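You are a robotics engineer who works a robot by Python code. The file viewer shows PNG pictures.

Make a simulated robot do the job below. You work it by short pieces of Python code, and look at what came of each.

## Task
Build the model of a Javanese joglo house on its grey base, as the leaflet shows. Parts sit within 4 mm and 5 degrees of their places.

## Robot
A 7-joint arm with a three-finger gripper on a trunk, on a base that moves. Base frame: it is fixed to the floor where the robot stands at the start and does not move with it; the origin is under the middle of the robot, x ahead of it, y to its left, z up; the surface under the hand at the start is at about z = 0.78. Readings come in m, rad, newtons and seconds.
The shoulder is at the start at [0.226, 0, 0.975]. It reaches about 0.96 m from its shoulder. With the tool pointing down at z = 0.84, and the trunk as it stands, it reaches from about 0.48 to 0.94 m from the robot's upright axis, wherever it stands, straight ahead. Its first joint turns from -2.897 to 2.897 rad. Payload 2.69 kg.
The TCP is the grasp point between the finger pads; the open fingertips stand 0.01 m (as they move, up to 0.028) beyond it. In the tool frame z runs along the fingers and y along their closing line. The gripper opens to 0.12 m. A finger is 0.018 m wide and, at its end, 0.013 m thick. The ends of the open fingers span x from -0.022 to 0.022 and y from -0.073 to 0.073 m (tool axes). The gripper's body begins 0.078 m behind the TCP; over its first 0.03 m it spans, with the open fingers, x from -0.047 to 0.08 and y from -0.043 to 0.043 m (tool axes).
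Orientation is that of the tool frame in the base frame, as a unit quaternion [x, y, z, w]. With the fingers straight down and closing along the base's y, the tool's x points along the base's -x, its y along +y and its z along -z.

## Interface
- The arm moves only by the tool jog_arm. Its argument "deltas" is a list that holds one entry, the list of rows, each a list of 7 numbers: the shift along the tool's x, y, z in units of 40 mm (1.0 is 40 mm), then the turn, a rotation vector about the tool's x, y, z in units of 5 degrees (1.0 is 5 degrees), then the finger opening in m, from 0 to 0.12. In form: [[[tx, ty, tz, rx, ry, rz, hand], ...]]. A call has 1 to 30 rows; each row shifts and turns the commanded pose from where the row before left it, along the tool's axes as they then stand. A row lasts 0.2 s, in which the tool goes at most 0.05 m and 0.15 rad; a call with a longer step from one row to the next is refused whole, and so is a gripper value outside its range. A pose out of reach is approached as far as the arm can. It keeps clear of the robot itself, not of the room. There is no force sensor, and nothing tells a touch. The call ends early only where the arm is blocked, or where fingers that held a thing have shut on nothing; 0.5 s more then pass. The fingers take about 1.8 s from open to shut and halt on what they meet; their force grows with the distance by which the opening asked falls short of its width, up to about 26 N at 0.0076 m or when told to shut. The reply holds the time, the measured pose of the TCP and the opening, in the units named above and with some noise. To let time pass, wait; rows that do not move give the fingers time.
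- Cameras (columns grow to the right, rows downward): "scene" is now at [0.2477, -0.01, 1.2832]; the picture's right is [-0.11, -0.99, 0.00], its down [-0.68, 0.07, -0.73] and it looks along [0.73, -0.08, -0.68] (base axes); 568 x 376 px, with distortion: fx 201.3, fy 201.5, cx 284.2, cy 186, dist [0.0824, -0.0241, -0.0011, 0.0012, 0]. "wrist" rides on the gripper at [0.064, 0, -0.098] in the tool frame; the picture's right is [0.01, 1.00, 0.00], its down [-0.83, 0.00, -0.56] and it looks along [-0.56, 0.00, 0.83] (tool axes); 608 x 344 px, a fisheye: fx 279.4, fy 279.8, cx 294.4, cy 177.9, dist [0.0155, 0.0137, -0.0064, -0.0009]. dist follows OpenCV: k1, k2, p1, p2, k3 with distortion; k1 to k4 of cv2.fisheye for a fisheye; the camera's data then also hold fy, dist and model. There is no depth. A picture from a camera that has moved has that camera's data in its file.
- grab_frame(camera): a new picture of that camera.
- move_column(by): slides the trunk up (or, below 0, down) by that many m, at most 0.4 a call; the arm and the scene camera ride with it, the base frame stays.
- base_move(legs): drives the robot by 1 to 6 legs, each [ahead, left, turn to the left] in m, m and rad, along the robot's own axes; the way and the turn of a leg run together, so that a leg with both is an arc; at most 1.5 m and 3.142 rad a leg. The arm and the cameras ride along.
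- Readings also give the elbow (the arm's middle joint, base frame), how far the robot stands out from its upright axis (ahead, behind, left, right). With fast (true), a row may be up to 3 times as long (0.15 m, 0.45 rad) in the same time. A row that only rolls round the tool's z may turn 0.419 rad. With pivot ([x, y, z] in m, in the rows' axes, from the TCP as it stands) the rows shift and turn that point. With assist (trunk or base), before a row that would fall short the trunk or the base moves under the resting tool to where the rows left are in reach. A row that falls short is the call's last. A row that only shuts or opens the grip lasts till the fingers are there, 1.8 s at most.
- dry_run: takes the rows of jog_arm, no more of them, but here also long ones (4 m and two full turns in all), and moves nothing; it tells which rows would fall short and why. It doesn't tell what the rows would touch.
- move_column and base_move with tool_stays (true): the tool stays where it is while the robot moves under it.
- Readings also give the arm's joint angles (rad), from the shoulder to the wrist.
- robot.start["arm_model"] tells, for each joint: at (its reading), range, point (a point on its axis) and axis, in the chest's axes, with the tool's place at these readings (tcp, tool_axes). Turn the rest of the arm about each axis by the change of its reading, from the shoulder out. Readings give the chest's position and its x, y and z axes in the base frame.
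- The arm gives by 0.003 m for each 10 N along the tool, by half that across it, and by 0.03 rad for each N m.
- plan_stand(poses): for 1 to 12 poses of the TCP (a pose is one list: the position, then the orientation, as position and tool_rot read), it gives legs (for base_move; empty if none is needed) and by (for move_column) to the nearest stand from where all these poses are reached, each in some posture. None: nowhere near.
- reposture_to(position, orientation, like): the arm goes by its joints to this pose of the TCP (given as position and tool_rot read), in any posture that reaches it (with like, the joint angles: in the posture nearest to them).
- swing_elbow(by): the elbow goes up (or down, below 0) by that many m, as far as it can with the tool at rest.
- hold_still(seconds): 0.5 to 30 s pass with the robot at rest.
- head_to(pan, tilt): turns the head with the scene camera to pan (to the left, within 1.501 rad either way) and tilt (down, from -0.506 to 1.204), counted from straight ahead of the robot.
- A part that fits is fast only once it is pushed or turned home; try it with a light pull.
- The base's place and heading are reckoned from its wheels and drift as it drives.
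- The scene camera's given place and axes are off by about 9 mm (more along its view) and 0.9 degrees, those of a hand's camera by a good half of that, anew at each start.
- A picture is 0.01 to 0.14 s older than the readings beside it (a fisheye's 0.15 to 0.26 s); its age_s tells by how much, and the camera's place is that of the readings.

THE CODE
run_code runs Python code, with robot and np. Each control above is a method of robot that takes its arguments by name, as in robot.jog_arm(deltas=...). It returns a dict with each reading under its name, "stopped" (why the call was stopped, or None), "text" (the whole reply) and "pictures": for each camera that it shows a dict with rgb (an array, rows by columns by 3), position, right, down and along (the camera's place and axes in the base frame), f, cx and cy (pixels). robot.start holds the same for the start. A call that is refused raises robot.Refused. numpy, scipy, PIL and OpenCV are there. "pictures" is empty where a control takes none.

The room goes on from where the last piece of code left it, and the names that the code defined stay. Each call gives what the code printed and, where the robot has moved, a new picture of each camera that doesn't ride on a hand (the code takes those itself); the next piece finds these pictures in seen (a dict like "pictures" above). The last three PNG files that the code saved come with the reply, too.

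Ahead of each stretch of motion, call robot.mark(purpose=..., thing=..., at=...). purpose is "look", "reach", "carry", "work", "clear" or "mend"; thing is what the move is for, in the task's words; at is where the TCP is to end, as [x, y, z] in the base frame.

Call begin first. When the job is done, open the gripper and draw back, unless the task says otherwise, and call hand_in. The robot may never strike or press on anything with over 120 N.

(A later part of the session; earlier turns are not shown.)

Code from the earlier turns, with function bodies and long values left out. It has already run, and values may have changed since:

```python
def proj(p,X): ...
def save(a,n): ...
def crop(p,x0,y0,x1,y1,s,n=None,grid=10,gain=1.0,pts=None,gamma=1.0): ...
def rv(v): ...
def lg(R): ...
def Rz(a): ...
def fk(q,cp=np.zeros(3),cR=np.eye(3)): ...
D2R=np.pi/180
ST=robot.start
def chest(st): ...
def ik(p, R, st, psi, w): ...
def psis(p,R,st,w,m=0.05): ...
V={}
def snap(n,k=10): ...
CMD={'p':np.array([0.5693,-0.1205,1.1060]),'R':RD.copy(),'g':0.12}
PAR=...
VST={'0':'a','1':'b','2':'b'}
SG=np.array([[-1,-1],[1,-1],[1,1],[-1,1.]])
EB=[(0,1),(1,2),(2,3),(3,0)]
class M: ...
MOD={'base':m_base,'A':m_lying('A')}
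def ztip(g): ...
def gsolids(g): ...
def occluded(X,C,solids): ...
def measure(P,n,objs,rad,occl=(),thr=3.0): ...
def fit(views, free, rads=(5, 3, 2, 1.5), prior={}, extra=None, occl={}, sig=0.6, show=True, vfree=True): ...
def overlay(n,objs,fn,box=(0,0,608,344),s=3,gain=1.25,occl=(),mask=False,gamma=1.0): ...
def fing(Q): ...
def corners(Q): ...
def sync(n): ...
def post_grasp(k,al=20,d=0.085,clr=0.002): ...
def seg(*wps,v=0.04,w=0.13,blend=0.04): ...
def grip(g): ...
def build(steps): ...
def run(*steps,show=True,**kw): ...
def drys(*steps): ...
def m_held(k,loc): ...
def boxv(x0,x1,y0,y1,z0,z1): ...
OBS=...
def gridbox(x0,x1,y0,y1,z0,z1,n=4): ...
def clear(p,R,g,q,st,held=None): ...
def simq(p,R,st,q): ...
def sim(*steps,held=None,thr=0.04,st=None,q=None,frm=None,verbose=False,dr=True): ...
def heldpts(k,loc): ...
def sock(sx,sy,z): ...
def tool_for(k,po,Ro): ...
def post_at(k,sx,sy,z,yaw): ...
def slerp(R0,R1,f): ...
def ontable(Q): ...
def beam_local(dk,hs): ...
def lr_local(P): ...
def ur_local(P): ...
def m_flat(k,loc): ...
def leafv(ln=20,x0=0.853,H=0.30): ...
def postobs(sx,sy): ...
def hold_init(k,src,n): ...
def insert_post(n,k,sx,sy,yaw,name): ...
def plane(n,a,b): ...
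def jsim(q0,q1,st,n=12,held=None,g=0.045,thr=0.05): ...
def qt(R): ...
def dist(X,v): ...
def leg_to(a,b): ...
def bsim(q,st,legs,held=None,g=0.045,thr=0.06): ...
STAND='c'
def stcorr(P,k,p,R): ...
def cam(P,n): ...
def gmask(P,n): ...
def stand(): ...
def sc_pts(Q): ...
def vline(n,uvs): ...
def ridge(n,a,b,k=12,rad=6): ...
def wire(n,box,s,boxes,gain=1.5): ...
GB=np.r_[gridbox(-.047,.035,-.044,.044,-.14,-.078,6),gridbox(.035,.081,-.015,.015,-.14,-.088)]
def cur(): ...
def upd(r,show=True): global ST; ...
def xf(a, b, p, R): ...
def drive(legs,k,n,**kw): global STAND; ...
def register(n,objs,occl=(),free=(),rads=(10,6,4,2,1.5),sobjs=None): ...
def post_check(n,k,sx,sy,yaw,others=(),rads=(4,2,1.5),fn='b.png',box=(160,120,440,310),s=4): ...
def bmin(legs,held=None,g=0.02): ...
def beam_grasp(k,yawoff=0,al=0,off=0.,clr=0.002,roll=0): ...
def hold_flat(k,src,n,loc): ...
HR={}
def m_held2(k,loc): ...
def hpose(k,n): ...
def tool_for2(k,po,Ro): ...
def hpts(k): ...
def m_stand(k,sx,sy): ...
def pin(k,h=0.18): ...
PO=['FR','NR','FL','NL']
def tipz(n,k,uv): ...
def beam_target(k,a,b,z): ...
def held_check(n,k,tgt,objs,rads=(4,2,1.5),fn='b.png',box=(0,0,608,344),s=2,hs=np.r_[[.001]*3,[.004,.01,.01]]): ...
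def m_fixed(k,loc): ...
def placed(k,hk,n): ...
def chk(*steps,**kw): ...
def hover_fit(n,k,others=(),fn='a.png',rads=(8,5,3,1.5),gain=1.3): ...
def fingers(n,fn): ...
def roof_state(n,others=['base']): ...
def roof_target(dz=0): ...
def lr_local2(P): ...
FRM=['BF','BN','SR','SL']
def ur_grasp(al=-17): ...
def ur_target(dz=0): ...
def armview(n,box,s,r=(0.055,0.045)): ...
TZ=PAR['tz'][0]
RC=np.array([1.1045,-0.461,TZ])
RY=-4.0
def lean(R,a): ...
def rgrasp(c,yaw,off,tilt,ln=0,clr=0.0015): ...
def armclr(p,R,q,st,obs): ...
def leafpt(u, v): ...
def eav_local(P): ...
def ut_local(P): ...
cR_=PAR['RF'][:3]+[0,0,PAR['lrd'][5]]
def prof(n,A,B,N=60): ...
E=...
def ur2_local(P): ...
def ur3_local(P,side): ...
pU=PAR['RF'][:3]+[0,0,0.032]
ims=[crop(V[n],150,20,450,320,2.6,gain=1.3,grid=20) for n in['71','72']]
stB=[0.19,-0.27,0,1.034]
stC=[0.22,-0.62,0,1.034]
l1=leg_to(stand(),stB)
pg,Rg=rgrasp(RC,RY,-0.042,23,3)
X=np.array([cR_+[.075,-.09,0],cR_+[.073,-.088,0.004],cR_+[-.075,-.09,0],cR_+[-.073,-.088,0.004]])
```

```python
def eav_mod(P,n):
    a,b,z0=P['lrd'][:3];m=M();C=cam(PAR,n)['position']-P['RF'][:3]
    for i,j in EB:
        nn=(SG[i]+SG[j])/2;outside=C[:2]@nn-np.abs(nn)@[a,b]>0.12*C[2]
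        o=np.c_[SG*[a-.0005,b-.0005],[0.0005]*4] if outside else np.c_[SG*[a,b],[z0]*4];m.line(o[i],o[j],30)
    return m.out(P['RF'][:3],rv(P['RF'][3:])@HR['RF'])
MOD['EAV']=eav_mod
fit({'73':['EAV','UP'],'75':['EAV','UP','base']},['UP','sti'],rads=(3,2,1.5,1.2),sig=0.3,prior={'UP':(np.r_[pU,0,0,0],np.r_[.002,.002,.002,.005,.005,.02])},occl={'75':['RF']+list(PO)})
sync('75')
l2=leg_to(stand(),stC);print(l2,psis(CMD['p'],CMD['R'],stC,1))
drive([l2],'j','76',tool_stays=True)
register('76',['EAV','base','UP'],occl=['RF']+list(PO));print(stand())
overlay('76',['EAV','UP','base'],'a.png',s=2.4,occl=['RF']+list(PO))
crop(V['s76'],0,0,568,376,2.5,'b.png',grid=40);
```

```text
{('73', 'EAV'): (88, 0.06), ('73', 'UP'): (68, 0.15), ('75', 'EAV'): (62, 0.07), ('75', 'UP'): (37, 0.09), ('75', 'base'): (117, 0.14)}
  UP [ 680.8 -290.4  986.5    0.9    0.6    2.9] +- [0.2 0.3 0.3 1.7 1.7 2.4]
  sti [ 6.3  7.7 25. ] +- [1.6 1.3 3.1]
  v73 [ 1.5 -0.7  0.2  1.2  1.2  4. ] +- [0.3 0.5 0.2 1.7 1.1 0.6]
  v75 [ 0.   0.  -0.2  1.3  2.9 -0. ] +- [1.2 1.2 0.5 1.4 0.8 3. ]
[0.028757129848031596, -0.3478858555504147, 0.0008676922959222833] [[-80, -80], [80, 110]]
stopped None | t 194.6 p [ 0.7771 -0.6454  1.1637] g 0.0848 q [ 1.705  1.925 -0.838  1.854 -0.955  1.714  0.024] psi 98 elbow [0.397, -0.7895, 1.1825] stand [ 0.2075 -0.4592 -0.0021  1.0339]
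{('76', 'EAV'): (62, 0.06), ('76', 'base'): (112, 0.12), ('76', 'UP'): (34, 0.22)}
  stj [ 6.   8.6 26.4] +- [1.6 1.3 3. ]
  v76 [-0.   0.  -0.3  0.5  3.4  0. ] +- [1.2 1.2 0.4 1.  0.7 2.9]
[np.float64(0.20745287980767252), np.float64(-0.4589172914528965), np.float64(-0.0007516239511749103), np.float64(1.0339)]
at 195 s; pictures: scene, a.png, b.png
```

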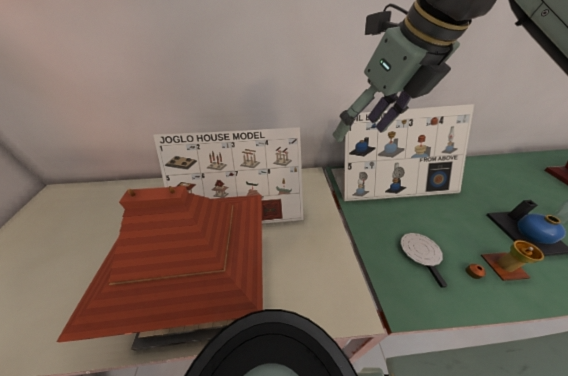

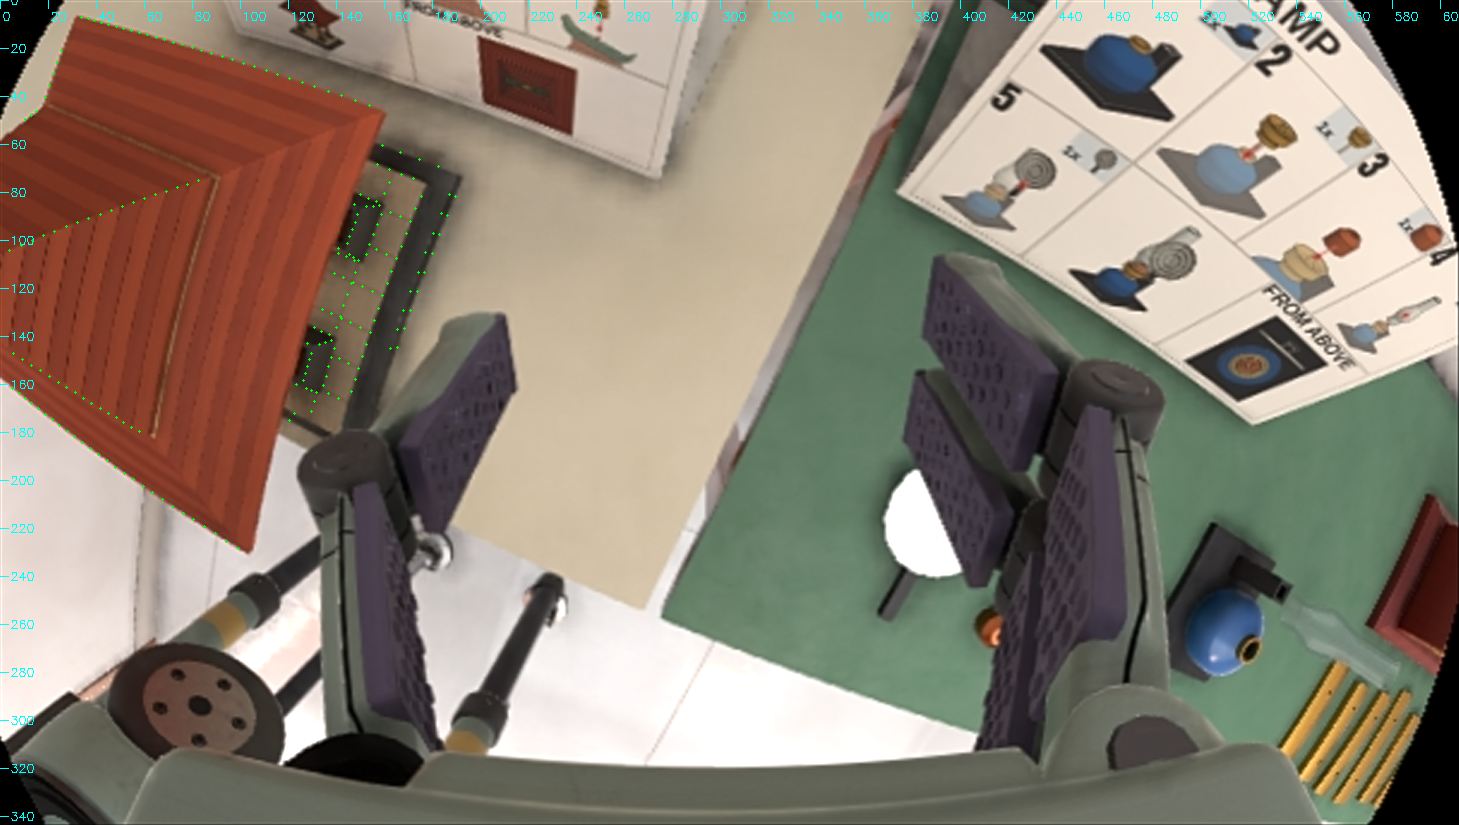

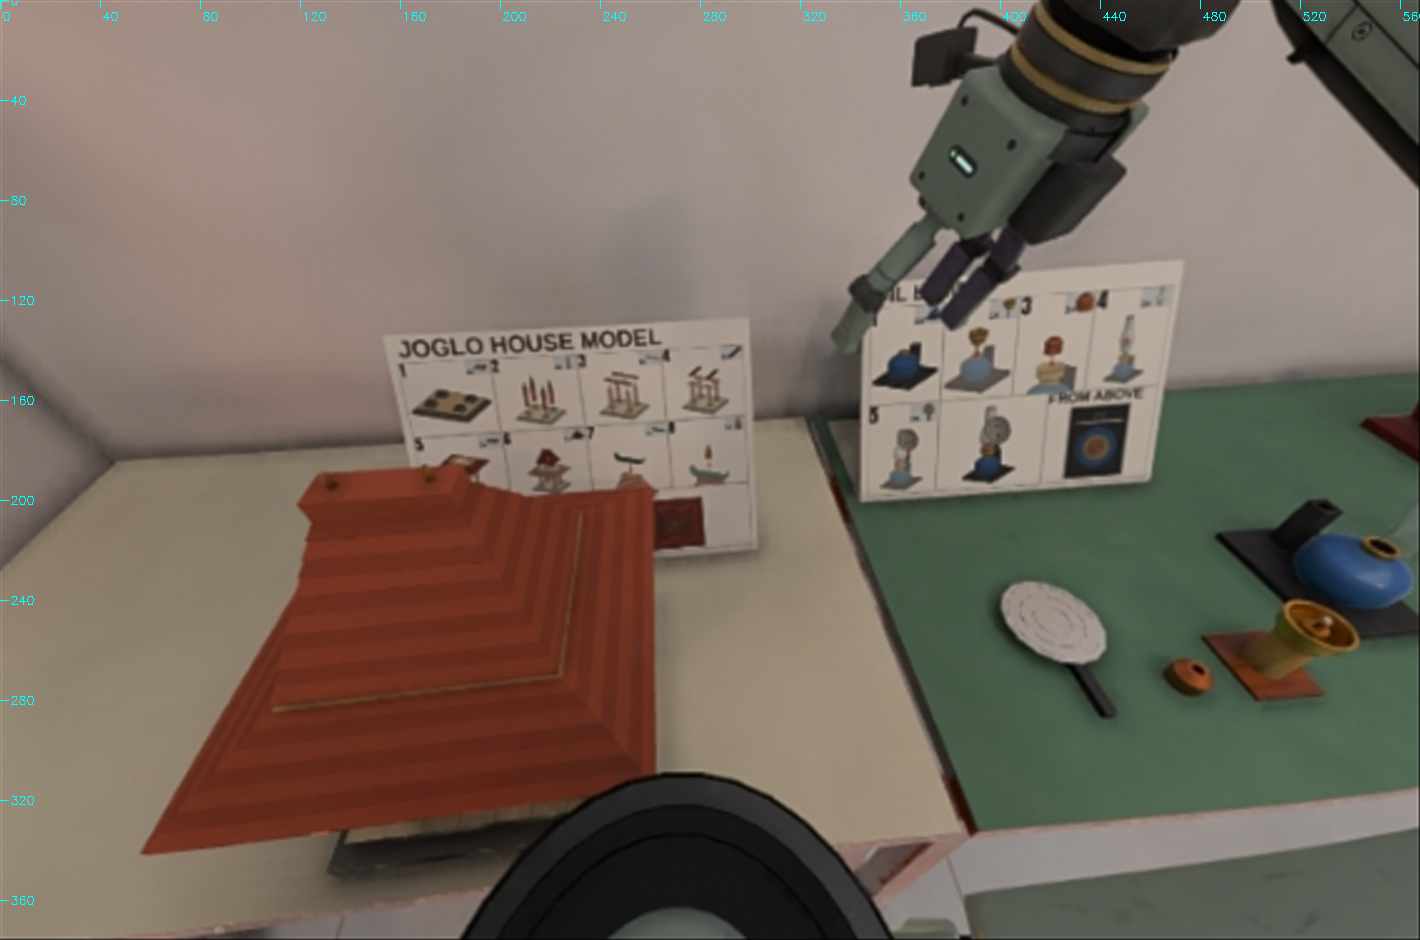

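```python
print(ST['text'])
for st in [stand(),[0.22,-0.55,0,1.034],stC]:
  for off,tilt in[(-0.042,23),(-0.045,26),(-0.045,30)]:
    p,R=rgrasp(RC,RY,off,tilt,3);o=[]
    for psi in(70,80,90,100,110):
        q=ik(p,R,st,psi,1)
        if q is not None: o.append((psi,int(armclr(p,R,q,st,['leaf','leaf2','UP','UPb','RF'])[0]*1000)))
    print(np.round(st,2),off,tilt,o,psis([1.05,-0.62,1.06],R,st,1),psis([1.09,-0.58,0.98],R,st,1))
```

```text
time: 194.6
position: [0.7617, -0.6553, 1.1637]
tool_rot: [0.961, 0.198, 0.189, -0.037]
gripper_width: 0.0848
joint angles: [1.705, 1.925, -0.838, 1.854, -0.955, 1.714, 0.024]
elbow: [0.397, -0.7895, 1.1825]
trunk travel left (down, up): [-0.611, 0.002]
robot x, y, heading: [0.1951, -0.4502, -0.026]
stands out: [0.619, 0.306, 0.306, 0.404]
chest position: [0.3236, -0.4583, 1.0339]
chest axes: [[0.9996, -0.0271, 0.0002], [0.0271, 0.9996, 0.0], [-0.0002, 0.0, 1.0]]
head pan, tilt: [-0.108, 0.75]
cut short: leg 1
[ 0.21 -0.46 -0.    1.03] -0.042 23 [(70, 3), (80, 5), (90, 5), (100, 6), (110, 5)] [[-65, -60], [60, 115]] [[-85, -40], [40, 130]]
[ 0.21 -0.46 -0.    1.03] -0.045 26 [(70, 17), (80, 18), (90, 19), (100, 19), (110, 18)] [[-60, -60], [60, 115]] [[-80, -35], [35, 135]]
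[ 0.21 -0.46 -0.    1.03] -0.045 30 [(70, 31), (80, 32), (90, 33), (100, 32), (110, 27)] [[-55, -55], [55, 120]] [[-75, -35], [35, 135]]
[ 0.22 -0.55  0.    1.03] -0.042 23 [(70, 16), (80, 17), (90, 18), (100, 18), (110, 18)] [[-70, -70], [70, 120]] [[-85, -55], [55, 135]]
[ 0.22 -0.55  0.    1.03] -0.045 26 [(70, 29), (80, 30), (90, 31), (100, 32), (110, 32)] [[-65, -65], [65, 125]] [[-80, -55], [55, 135]]
[ 0.22 -0.55  0.    1.03] -0.045 30 [(70, 38), (80, 36), (90, 34), (100, 34), (110, 34)] [[65, 125]] [[-80, -50], [50, 140]]
[ 0.22 -0.62  0.    1.03] -0.042 23 [(70, 22), (80, 23), (90, 24), (100, 24), (110, 24)] [[-75, -70], [70, 125]] [[-90, -55], [55, 135]]
[ 0.22 -0.62  0.    1.03] -0.045 26 [(70, 35), (80, 36), (90, 36), (100, 37), (110, 37)] [[-70, -70], [70, 125]] [[-85, -55], [55, 140]]
[ 0.22 -0.62  0.    1.03] -0.045 30 [(70, 30), (80, 27), (90, 26), (100, 25), (110, 24)] [[70, 130]] [[-80, -55], [55, 145]]
at 195 s; pictures: none, as the robot has not moved
```

```python
def clear(p,R,g,q,st,held=None):
    out={};parts={'body':(GB@R.T+p,0),'fing':(np.concatenate(gsolids(max(g,0.018)))@R.T+p,0)}
    if held is not None: parts['held']=(held@R.T+p,0)
    if q is not None:
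        _,_,P,_=fk(q,*chest(st));parts.update(upper=(np.linspace(P[1],P[3],12),.06),fore=(np.linspace(P[3],P[5],24),.043),wrist=(np.linspace(P[5],p-R[:,2]*.15,5),.045))
    for o,v in OBS.items():
        for k,(X,r) in parts.items(): out[k,o]=dist(X,v).min()-r
    return out
pg,Rg=rgrasp(RC,RY,-0.045,27,3)
ph=np.array([1.092,-0.55,0.885])
S=[seg(([1.02,-0.635,1.03],slerp(CMD['R'],Rg,0.85) if False else CMD['R']@rv(0.85*lg(CMD['R'].T@Rg)),0.042),([1.085,-0.60,0.96],Rg,0.042),(ph,Rg,0.042))]
q=sim(*S,thr=0.045,verbose=True)
sim(seg((pg+[0,-0.005,0.02],None,None),(pg,None,None),v=0.02),q=q,frm=(ph,Rg,0.042),thr=0.035)
p2,R2=rgrasp(PAR['UP'][:3]+[0,0,0.128+0.02],0,-0.045,27)
print(pg,p2,[(a,ik(p2,R2,stand(),a,1).round(2)) for a in(85,100,120)])
print(drys(seg((p2,R2,None))))
```

```text
1 [ 0.7908 -0.6439  1.1559] [ 1.67  1.91 -0.87  1.84 -0.97  1.7  -0.02] 98
2 [ 0.8171 -0.6428  1.1414] [ 1.61  1.89 -0.92  1.8  -0.99  1.68 -0.13] 98
3 [ 0.85   -0.6416  1.1234] [ 1.51  1.85 -0.98  1.73 -1.04  1.68 -0.25] 100
4 [ 0.8829 -0.6403  1.1053] [ 1.41  1.8  -1.02  1.65 -1.09  1.69 -0.39] 102
5 [ 0.9158 -0.639   1.0872] [ 1.32  1.76 -1.05  1.56 -1.13  1.71 -0.53] 104
6 [ 0.9487 -0.6378  1.0692] [ 1.23  1.74 -1.1   1.44 -1.15  1.71 -0.7 ] 104
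7 [ 0.9816 -0.6365  1.0511] [ 1.13  1.73 -1.15  1.3  -1.16  1.72 -0.88] 104
8 [ 1.0129 -0.633   1.0315] [ 1.02  1.72 -1.19  1.14 -1.18  1.74 -1.05] 104
9 [ 1.0402 -0.6239  1.008 ] [ 0.93  1.7  -1.22  1.02 -1.2   1.74 -1.18] 104
10 [ 1.0645 -0.6108  0.9818] [ 0.84  1.68 -1.25  0.91 -1.23  1.73 -1.29] 104
11 [ 1.0815 -0.595   0.9537] [ 0.78  1.64 -1.27  0.85 -1.25  1.71 -1.35] 104
12 [ 1.0885 -0.5753  0.923 ] [ 0.76  1.6  -1.29  0.89 -1.28  1.66 -1.33] 104
13 [ 1.0908 -0.5584  0.8977] [ 0.76  1.56 -1.3   0.94 -1.3   1.61 -1.3 ] 104
14 [ 1.092 -0.55   0.885] [ 0.76  1.54 -1.31  0.96 -1.31  1.59 -1.29] 104
rows 14 end q [ 0.76  1.54 -1.31  0.96 -1.31  1.59 -1.29] psi 104 margin (np.float64(0.25), 1)
   ('fing', 'leaf') [(8, 34), (9, 39), (10, 44)]
   ('body', 'leaf2') [(9, 26), (10, 30), (11, 32)]
   ('wrist', 'leaf2') [(10, 44), (11, 35), (12, 38), (13, 42), (14, 44)]
   ('upper', 'RF') [(10, 45), (11, 41), (12, 38), (13, 36), (14, 35)]
   ('body', 'bwall') [(11, 34), (12, 27), (13, 25), (14, 24)]
   ('fing', 'bwall') [(11, 33), (12, 26), (13, 24), (14, 22)]
   ('wrist', 'bwall') [(11, 41), (12, 33), (13, 31), (14, 30)]
   ('body', 'leaf') [(11, 34), (12, 34), (13, 32), (14, 33)]
   ('fore', 'bwall') [(12, 42), (13, 39), (14, 38)]
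   ('wrist', 'leaf') [(13, 44), (14, 42)]
   ('fore', 'leaf') [(14, 43)]
   ('fore', 'leaf2') [(14, 44)]
(14, 'every row is in reach')
rows 6 end q [ 0.73  1.44 -1.36  0.99 -1.36  1.48 -1.28] psi 104 margin (np.float64(0.43), 1)
   ('body', 'bwall') [(1, 23), (2, 21), (3, 19), (4, 17), (5, 17), (6, 17)]
   ('fing', 'bwall') [(1, 21), (2, 20), (3, 17), (4, 15), (5, 15), (6, 15)]
   ('wrist', 'bwall') [(1, 29), (2, 27), (3, 25), (4, 23), (5, 23), (6, 23)]
   ('upper', 'RF') [(1, 34), (2, 33), (3, 31), (4, 30), (5, 29), (6, 28)]
   ('fore', 'bwall') [(3, 33), (4, 31), (5, 31), (6, 31)]
   ('fore', 'leaf') [(3, 33), (4, 25), (5, 23), (6, 22)]
   ('fing', 'table') [(4, 23), (5, 10), (6, 3)]
   ('fing', 'sup') [(5, 35), (6, 32)]
[ 1.0992 -0.5183  0.8147] [ 0.6808 -0.3479  1.1705] [(85, array([ 1.29,  2.04, -0.71,  2.08, -0.5 ,  1.51, -0.35])), (100, array([ 1.1 ,  1.9 , -0.65,  2.08, -0.64,  1.63, -0.16])), (120, array([ 0.84,  1.73, -0.53,  2.08, -0.78,  1.83,  0.07]))]
(11, 'every row is in reach')
at 195 s; pictures: scene
```

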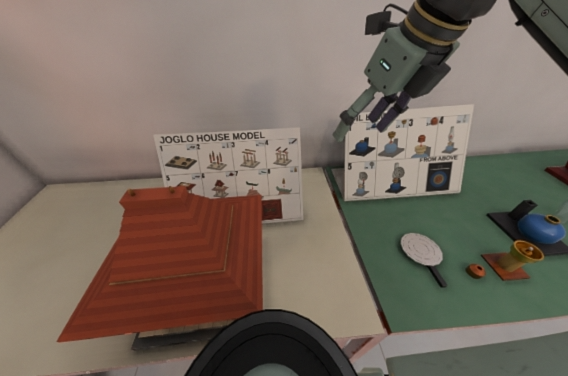

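```python
S=[seg(([1.02,-0.63,1.04],CMD['R']@rv(0.85*lg(CMD['R'].T@Rg)),0.042),([1.085,-0.595,0.96],Rg,0.042),(ph,Rg,0.042)),grip(0.042)]
chk(*S,thr=0.035)
robot.mark(purpose='reach',thing='ridge',at=pg.tolist())
run(*S)
snap('77');VST['77']=STAND
PAR['rgd']=np.array([0.009,0.048,0.012,0.065,0.028,0.05,0.028,0.0037,0.003,0.012])
def rg_local(P):
    w,yr,h,yt,zt,yb,hy,hr,pr,ph_=P['rgd'];m=M()
    m.S.append(boxv(-w,w,-yb,yb,0,h))
    for s in(-1,1):
        m.line([s*w,-yr,h],[s*w,yr,h],24);m.line([s*w,-yb,0],[s*w,yb,0],12)
        m.line([-w,s*yr,h],[w,s*yr,h],6);m.line([-w,s*yt,zt],[w,s*yt,zt],8)
        for t in(-1,1): m.line([t*w,s*yr,h],[t*w,s*yt,zt],6)
        m.circle([0,s*hy,h],hr,12)
        m.S.append(np.array([[t*w,s*y,z] for t in(-1,1) for y,z in[(yr,h),(yt,zt),(yb,0)]]))
    m.cyl([0,0,h],[0,0,h+ph_*.8],pr,3)
    return m
PAR['RG']=np.r_[RC[:2],RY*D2R];MOD['RG']=m_flat('RG',rg_local)
overlay('77',['RG'],'a.png',s=2.4,gain=1.4);crop(V['77'],240,0,360,140,8,'b.png',gain=1.5);crop(V['s77'],220,90,440,260,6,'c.png',gain=1.3);
```

```text
rows 14 end q [ 0.76  1.54 -1.31  0.96 -1.31  1.59 -1.29] psi 104 margin (np.float64(0.25), 1)
   ('fing', 'leaf') [(8, 29), (9, 33)]
   ('body', 'leaf2') [(9, 34)]
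   ('fing', 'bwall') [(11, 33), (12, 26), (13, 24), (14, 22)]
   ('body', 'leaf') [(11, 31), (12, 33), (13, 31), (14, 33)]
   ('body', 'bwall') [(12, 28), (13, 25), (14, 24)]
   ('wrist', 'bwall') [(12, 33), (13, 31), (14, 30)]
   ('upper', 'RF') [(14, 35)]
(15, 'every row is in reach')
stopped None | t 197.7 p [ 1.0924 -0.5508  0.8869] g 0.0426 q [ 0.757  1.541 -1.307  0.951 -1.311  1.592 -1.292] psi 104 elbow [0.7028, -0.692, 1.0302] stand [ 0.2078 -0.4589 -0.0009  1.0338]
 rows 15 err mm [ 0.4 -0.8  1.9] deg [-0.14 -0.14 -0.17]
at 198 s; pictures: scene, a.png, b.png, c.png
```

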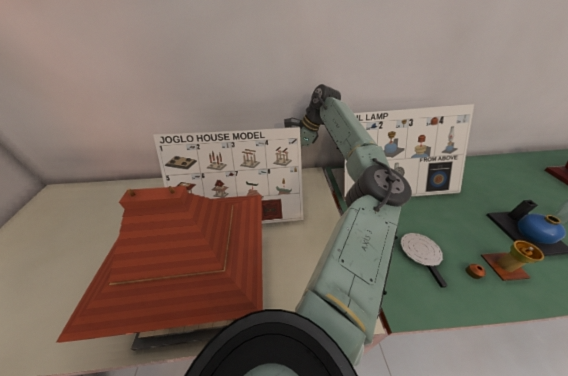

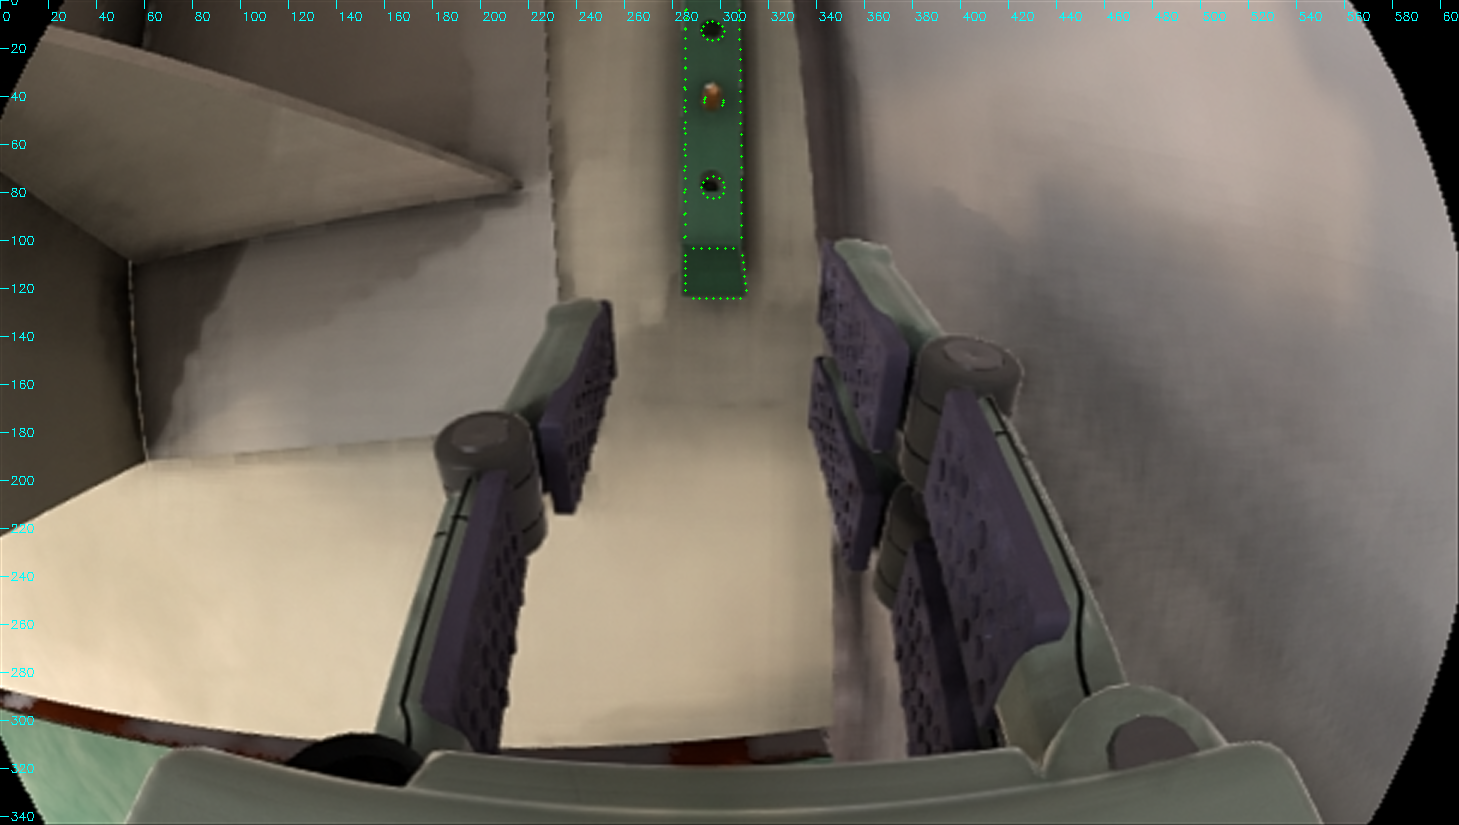

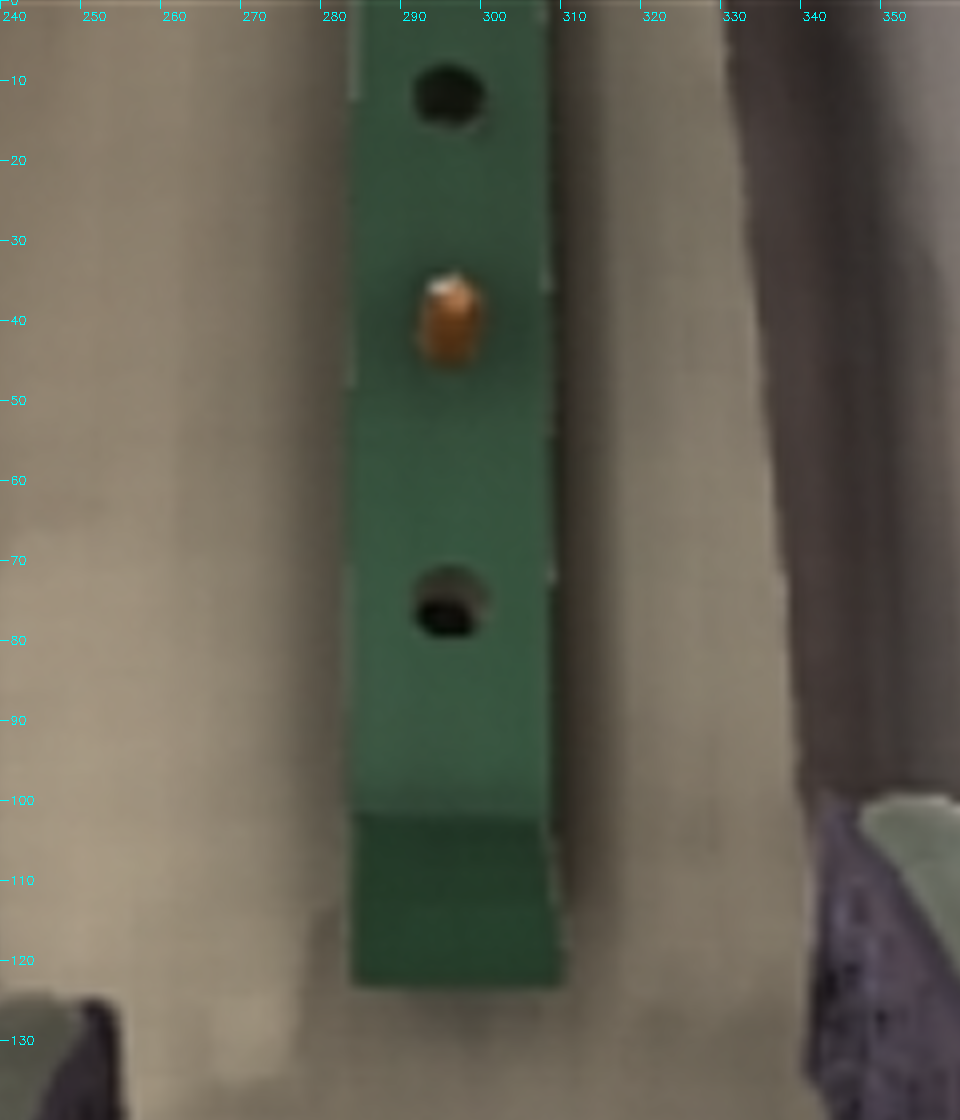

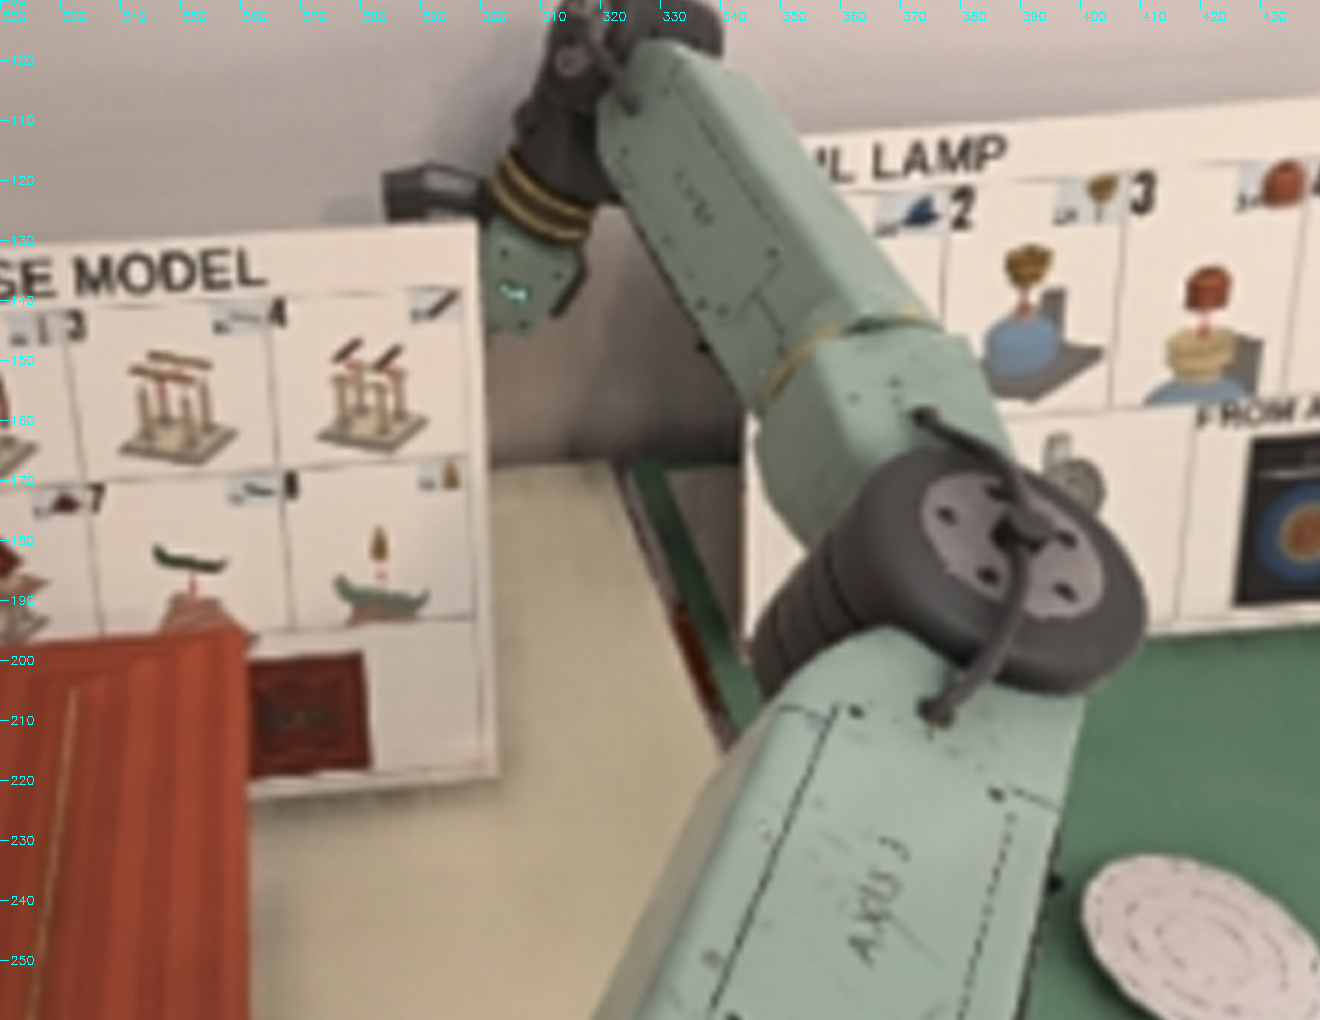

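```python
rgd0=PAR['rgd'].copy();rgs=np.array([.002,.004,.001,.004,.002,.004,.0001,.0005,.0005,.002])
fit({'77':['RG']},['RG','rgd'],rads=(3,2,1.5),sig=0.3,prior={'rgd':(rgd0,rgs)})
sync('77')
# profile check from the two low views
w,yr,h,yt,zt,yb=PAR['rgd'][:6];c0=np.r_[PAR['RG'][:2],TZ];Rr=Rz(PAR['RG'][2])
X=np.array([[s*w,y,z] for s in(-1,1) for y,z in[(yt,zt),(yb,0),(-yr,h),(-yt,zt)]]+[[0,0,h],[0,0,h+.012]])@Rr.T+c0
a=crop(V['18'],280,170,330,235,12,gain=1.6,pts=proj(cam(PAR,'18'),X));b=crop(V['19'],280,195,330,260,12,gain=1.6,pts=proj(cam(PAR,'19'),X))
save(np.concatenate([a,b],1),'a.png')
```

```text
{('77', 'RG'): (107, 0.24)}
  RG [1104.3 -457.8  -69.8] +- [1.3 1.3 3.3]
  rgd [10.  49.3 10.7 67.4 26.8 50.  27.9  3.5  3.  12. ] +- [0.1 0.2 0.8 0.3 1.7 4.  0.1 0.1 0.1 2. ]
  v77 [-0.  -0.   2.3  2.  -0.6  0. ] +- [1.2 1.2 0.9 2.9 2.8 3. ]
at 198 s; pictures: a.png
```

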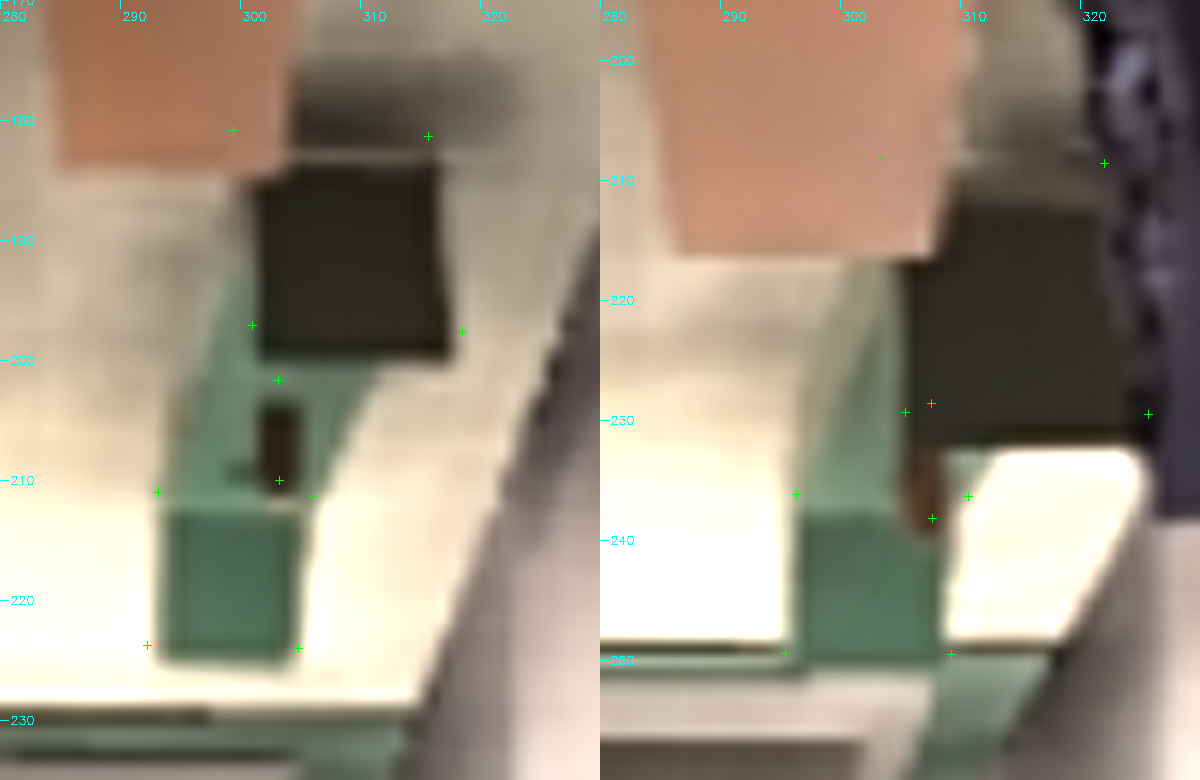

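```python
RC=np.r_[PAR['RG'][:2],TZ];RY=PAR['RG'][2]/D2R
pg,Rg=rgrasp(RC,RY,-0.046,27,2,0.001)
S=[seg((pg-Rg[:,2]*0.012,Rg,0.036),v=0.025),grip(0.036)]
chk(*S,thr=0.03)
run(*S)
snap('78');VST['78']=STAND
fit({'78':['RG']},[],rads=(5,3,2),sig=0.3)
overlay('78',['RG'],'a.png',s=2.4,gain=1.4);crop(V['78'],230,0,370,200,6,'b.png',gain=1.6);crop(V['s78'],220,90,440,260,6,'c.png',gain=1.3);
```

```text
rows 5 end q [ 0.72  1.46 -1.35  0.96 -1.35  1.52 -1.28] psi 104 margin (np.float64(0.42), 1)
   ('body', 'bwall') [(1, 22), (2, 21), (3, 18), (4, 17), (5, 16)]
   ('fing', 'bwall') [(1, 21), (2, 20), (3, 19), (4, 19), (5, 18)]
   ('wrist', 'bwall') [(1, 28), (2, 26), (3, 24), (4, 22), (5, 21)]
   ('fing', 'table') [(4, 20), (5, 12)]
   ('fore', 'bwall') [(4, 29), (5, 28)]
   ('fore', 'leaf') [(4, 26), (5, 24)]
   ('upper', 'RF') [(4, 30), (5, 29)]
(6, 'every row is in reach')
stopped None | t 199.3 p [ 1.0996 -0.521   0.8227] g 0.035 q [ 0.716  1.457 -1.354  0.951 -1.347  1.513 -1.285] psi 104 elbow [0.7126, -0.6797, 1.0002] stand [ 0.2077 -0.4589 -0.0009  1.0338]
 rows 6 err mm [ 0.9  0.5 -2.2] deg [-0.13  0.1  -0.12]
{('78', 'RG'): (94, 0.29)}
  v78 [-0.5  3.9 -1.6 -2.6 -0.5 -1.8] +- [0.1 0.1 0.3 2.7 2.8 0.9]
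at 199 s; pictures: scene, a.png, b.png, c.png
```

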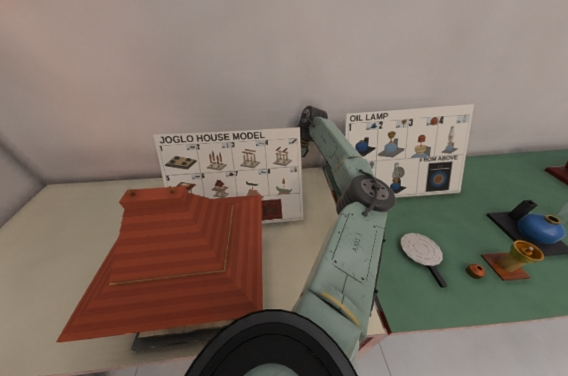

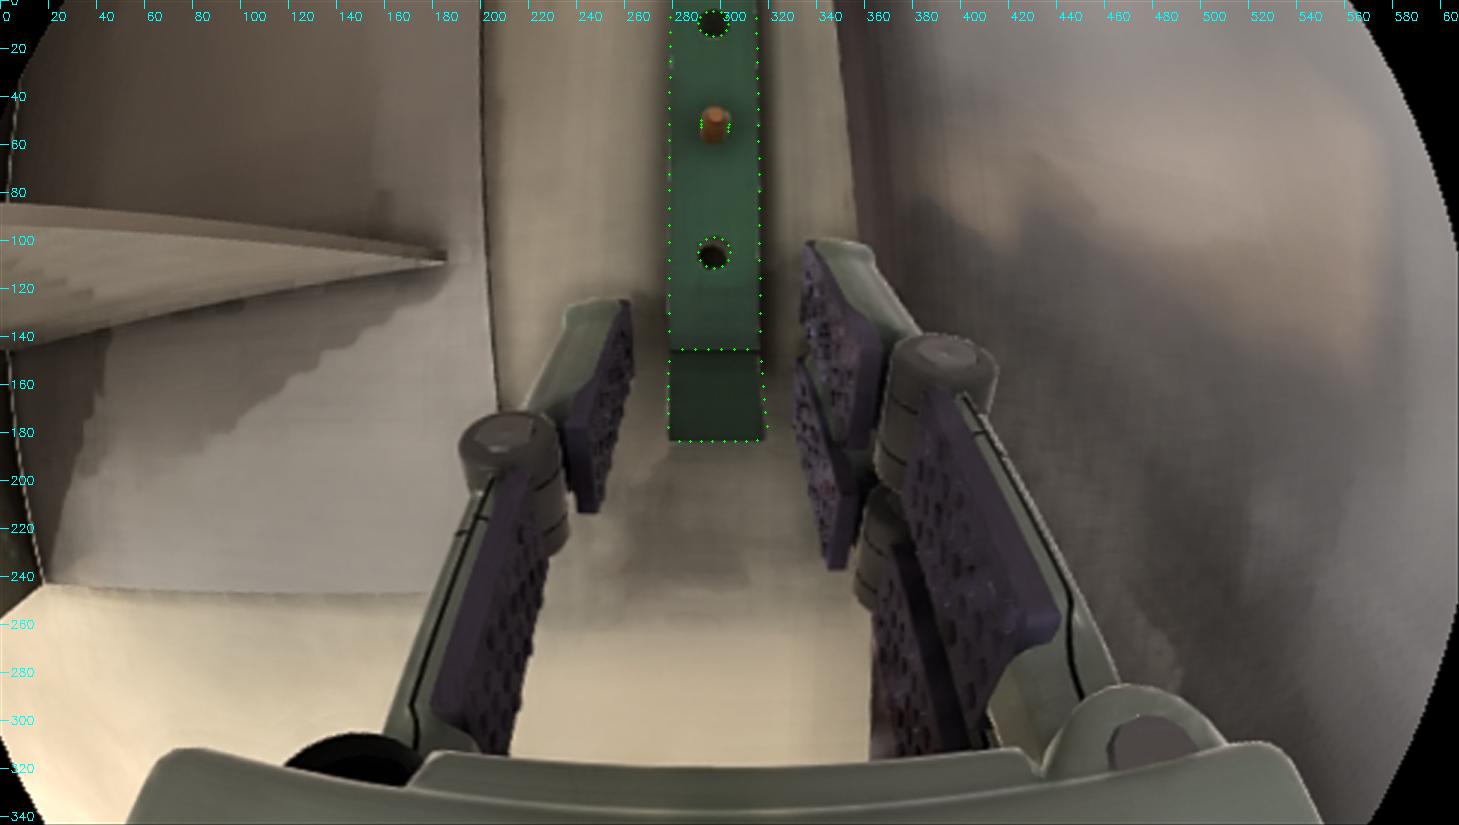

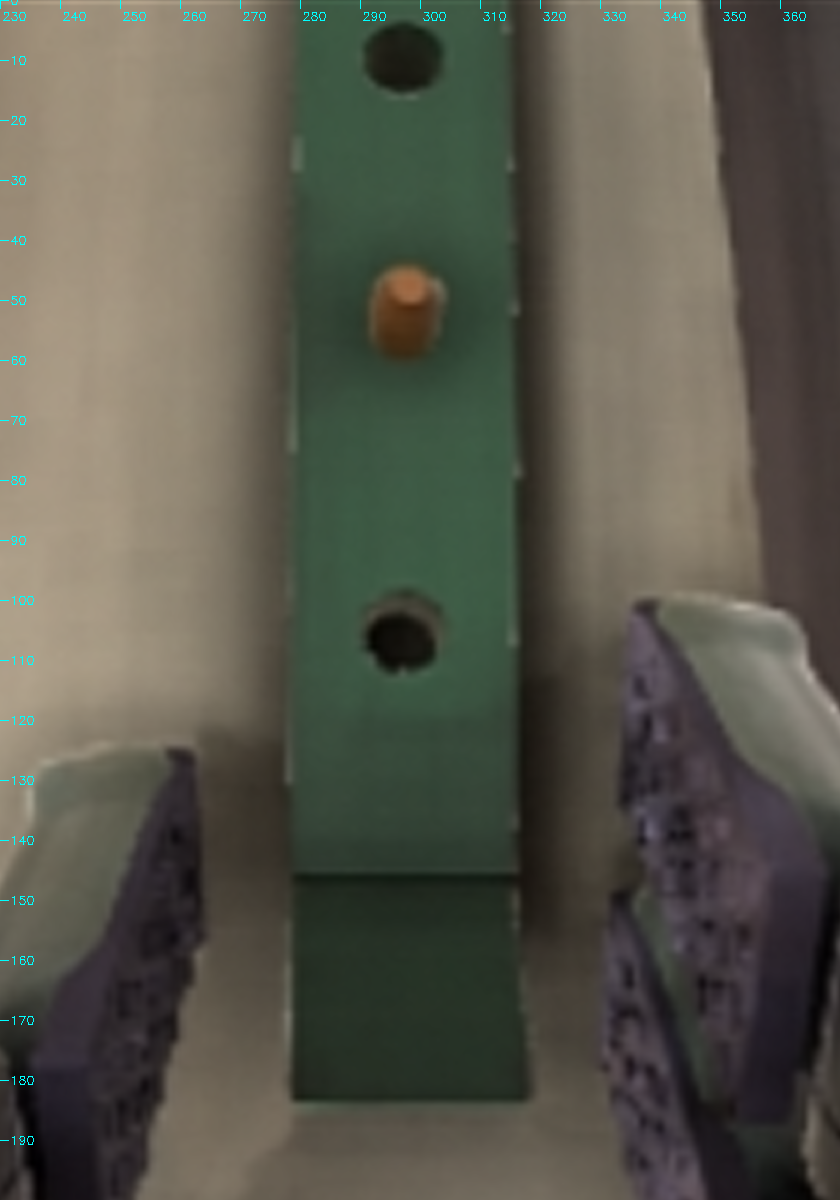

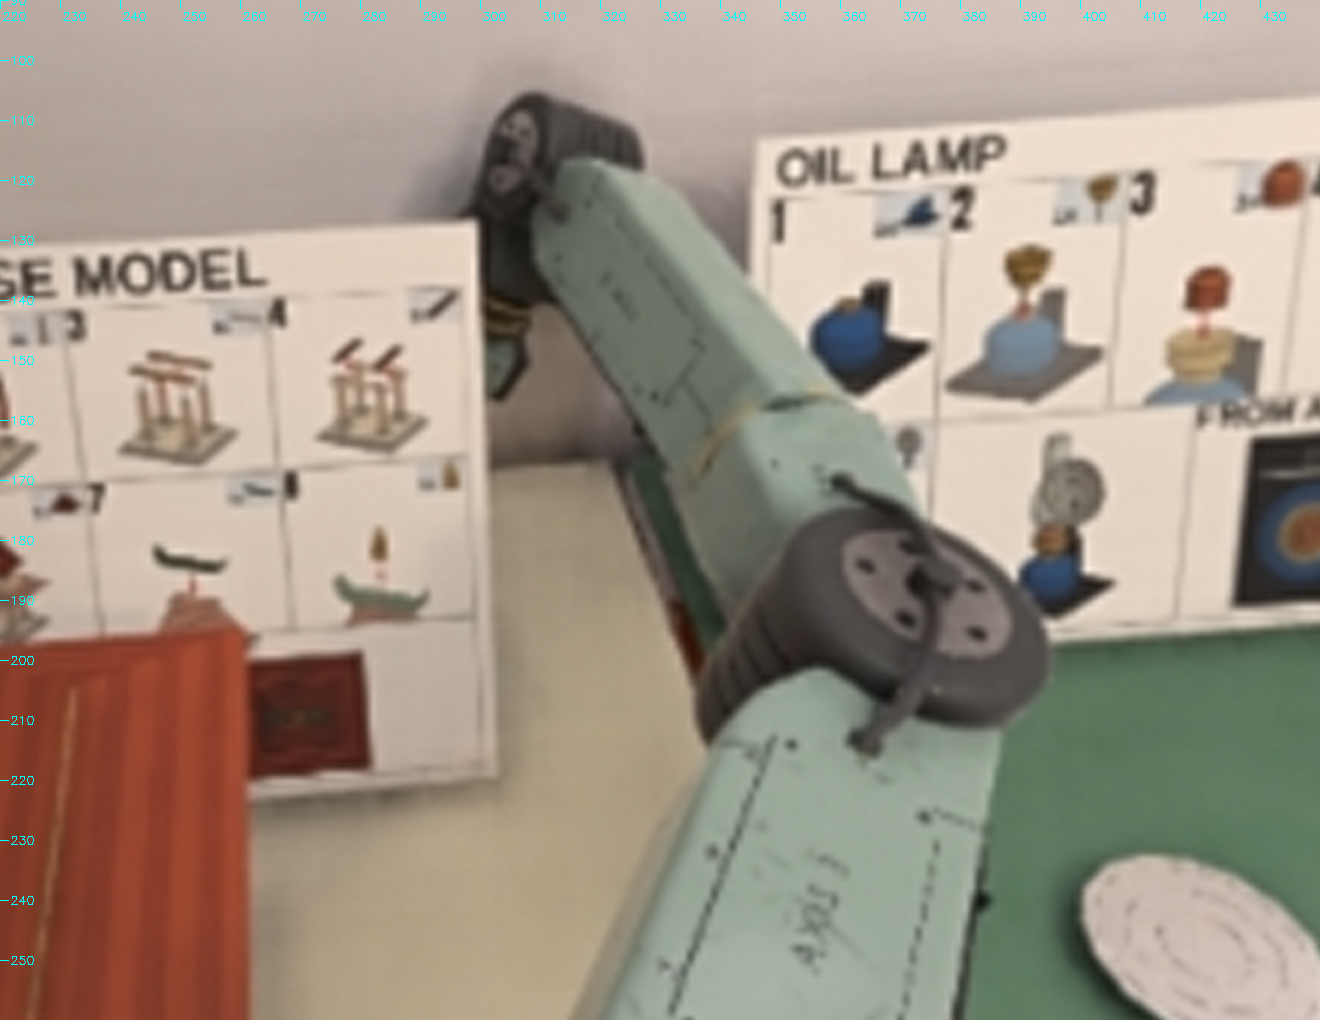

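```python
PAR['rgd']=np.array([0.01,0.05,0.012,0.068,0.028,0.05,0.028,0.0036,0.003,0.012]);rgd0=PAR['rgd'].copy();rgs=np.array([.0003,.001,.0002,.002,.001,.004,.0001,.0005,.0005,.002])
PAR['RG'][1]-=0.0039;PAR['v78']=np.zeros(6)
fit({'78':['RG']},['RG','rgd'],rads=(3,2,1.5),sig=0.3,prior={'rgd':(rgd0,rgs)})
sync('78');RC=np.r_[PAR['RG'][:2],TZ];RY=PAR['RG'][2]/D2R
pg,Rg=rgrasp(RC,RY,-0.0465,27,2,0.001);print(pg,CMD['p'])
# finger model check
X=np.concatenate([v for v in gsolids(0.035)[::3]])@CMD['R'].T+CMD['p']
crop(V['78'],220,80,380,250,7,'a.png',gain=1.7,pts=proj(cam(PAR,'78'),X));
```

```text
{('78', 'RG'): (93, 0.15)}
  RG [1104.8 -461.2  -68.9] +- [1.2 1.2 3.1]
  rgd [ 9.9 49.8 12.  68.1 26.9 50.  28.   3.7  3.3 12. ] +- [0.  0.2 0.2 0.3 0.9 4.  0.1 0.  0.1 2. ]
  v78 [ 0.   0.   0.2 -0.9  1.4  0. ] +- [1.2 1.2 0.6 2.9 2.8 3. ]
[ 1.0999 -0.52    0.8143] [ 1.0997 -0.5212  0.8227]
at 199 s; pictures: a.png
```

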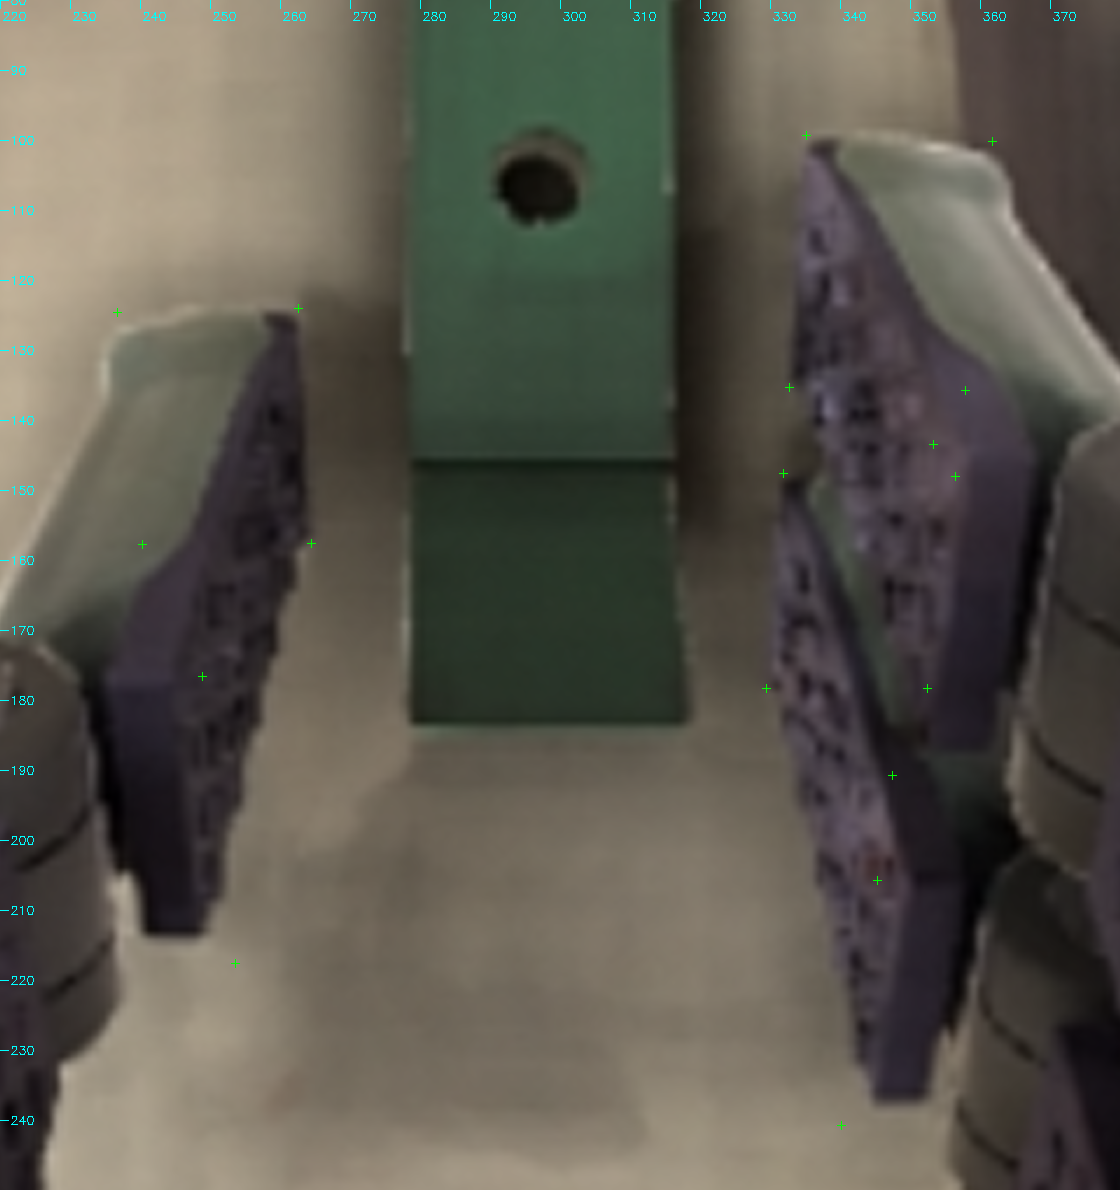

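```python
pg,Rg=rgrasp(RC,RY,-0.046,27,2,0.0008)
S=[seg((pg,Rg,None),v=0.012),grip(0.0)]
chk(*S,thr=0.022)
run(*S)
snap('79');VST['79']=STAND
fit({'79':['RG']},[],rads=(5,3,2,1.5),sig=0.3)
hold_flat('hRG','RG','79',rg_local)
fit({'79':['hRG']},['hRG'],rads=(3,2,1.5),sig=0.3,vfree=False,prior={'hRG':(PAR['hRG'].copy(),np.r_[[.002]*3,.04,.04,.04])})
overlay('79',['hRG'],'a.png',box=(200,0,400,250),s=5,gain=1.7);
```

```text
rows 2 end q [ 0.72  1.45 -1.36  0.95 -1.35  1.5  -1.29] psi 104 margin (np.float64(0.5), 1)
   ('fing', 'table') [(1, 6), (2, 2)]
   ('body', 'bwall') [(1, 14), (2, 14)]
   ('fing', 'bwall') [(1, 17), (2, 17)]
   ('wrist', 'bwall') [(1, 19), (2, 19)]
(3, 'every row is in reach')
stopped None | t 200.7 p [ 1.1002 -0.5183  0.8134] g 0.0206 q [ 0.717  1.445 -1.36   0.96  -1.356  1.496 -1.297] psi 104 elbow [0.7117, -0.6784, 0.994] stand [ 0.2075 -0.4589 -0.0009  1.0339]
 rows 3 err mm [ 0.2  1.1 -0.7] deg [-0.15 -0.68  0.31]
{('79', 'RG'): (67, 0.16)}
  v79 [-0.2 -0.3 -0.3  1.5 -0.  -1.6] +- [0.1 0.1 0.3 2.8 2.9 1.4]
{('79', 'hRG'): (68, 0.13)}
  hRG [ 35.8  -0.6  56.5   4.2 -26.6   0.9] +- [0.1 0.1 0.3 9.7 8.5 5.2]
at 201 s; pictures: scene, a.png
```

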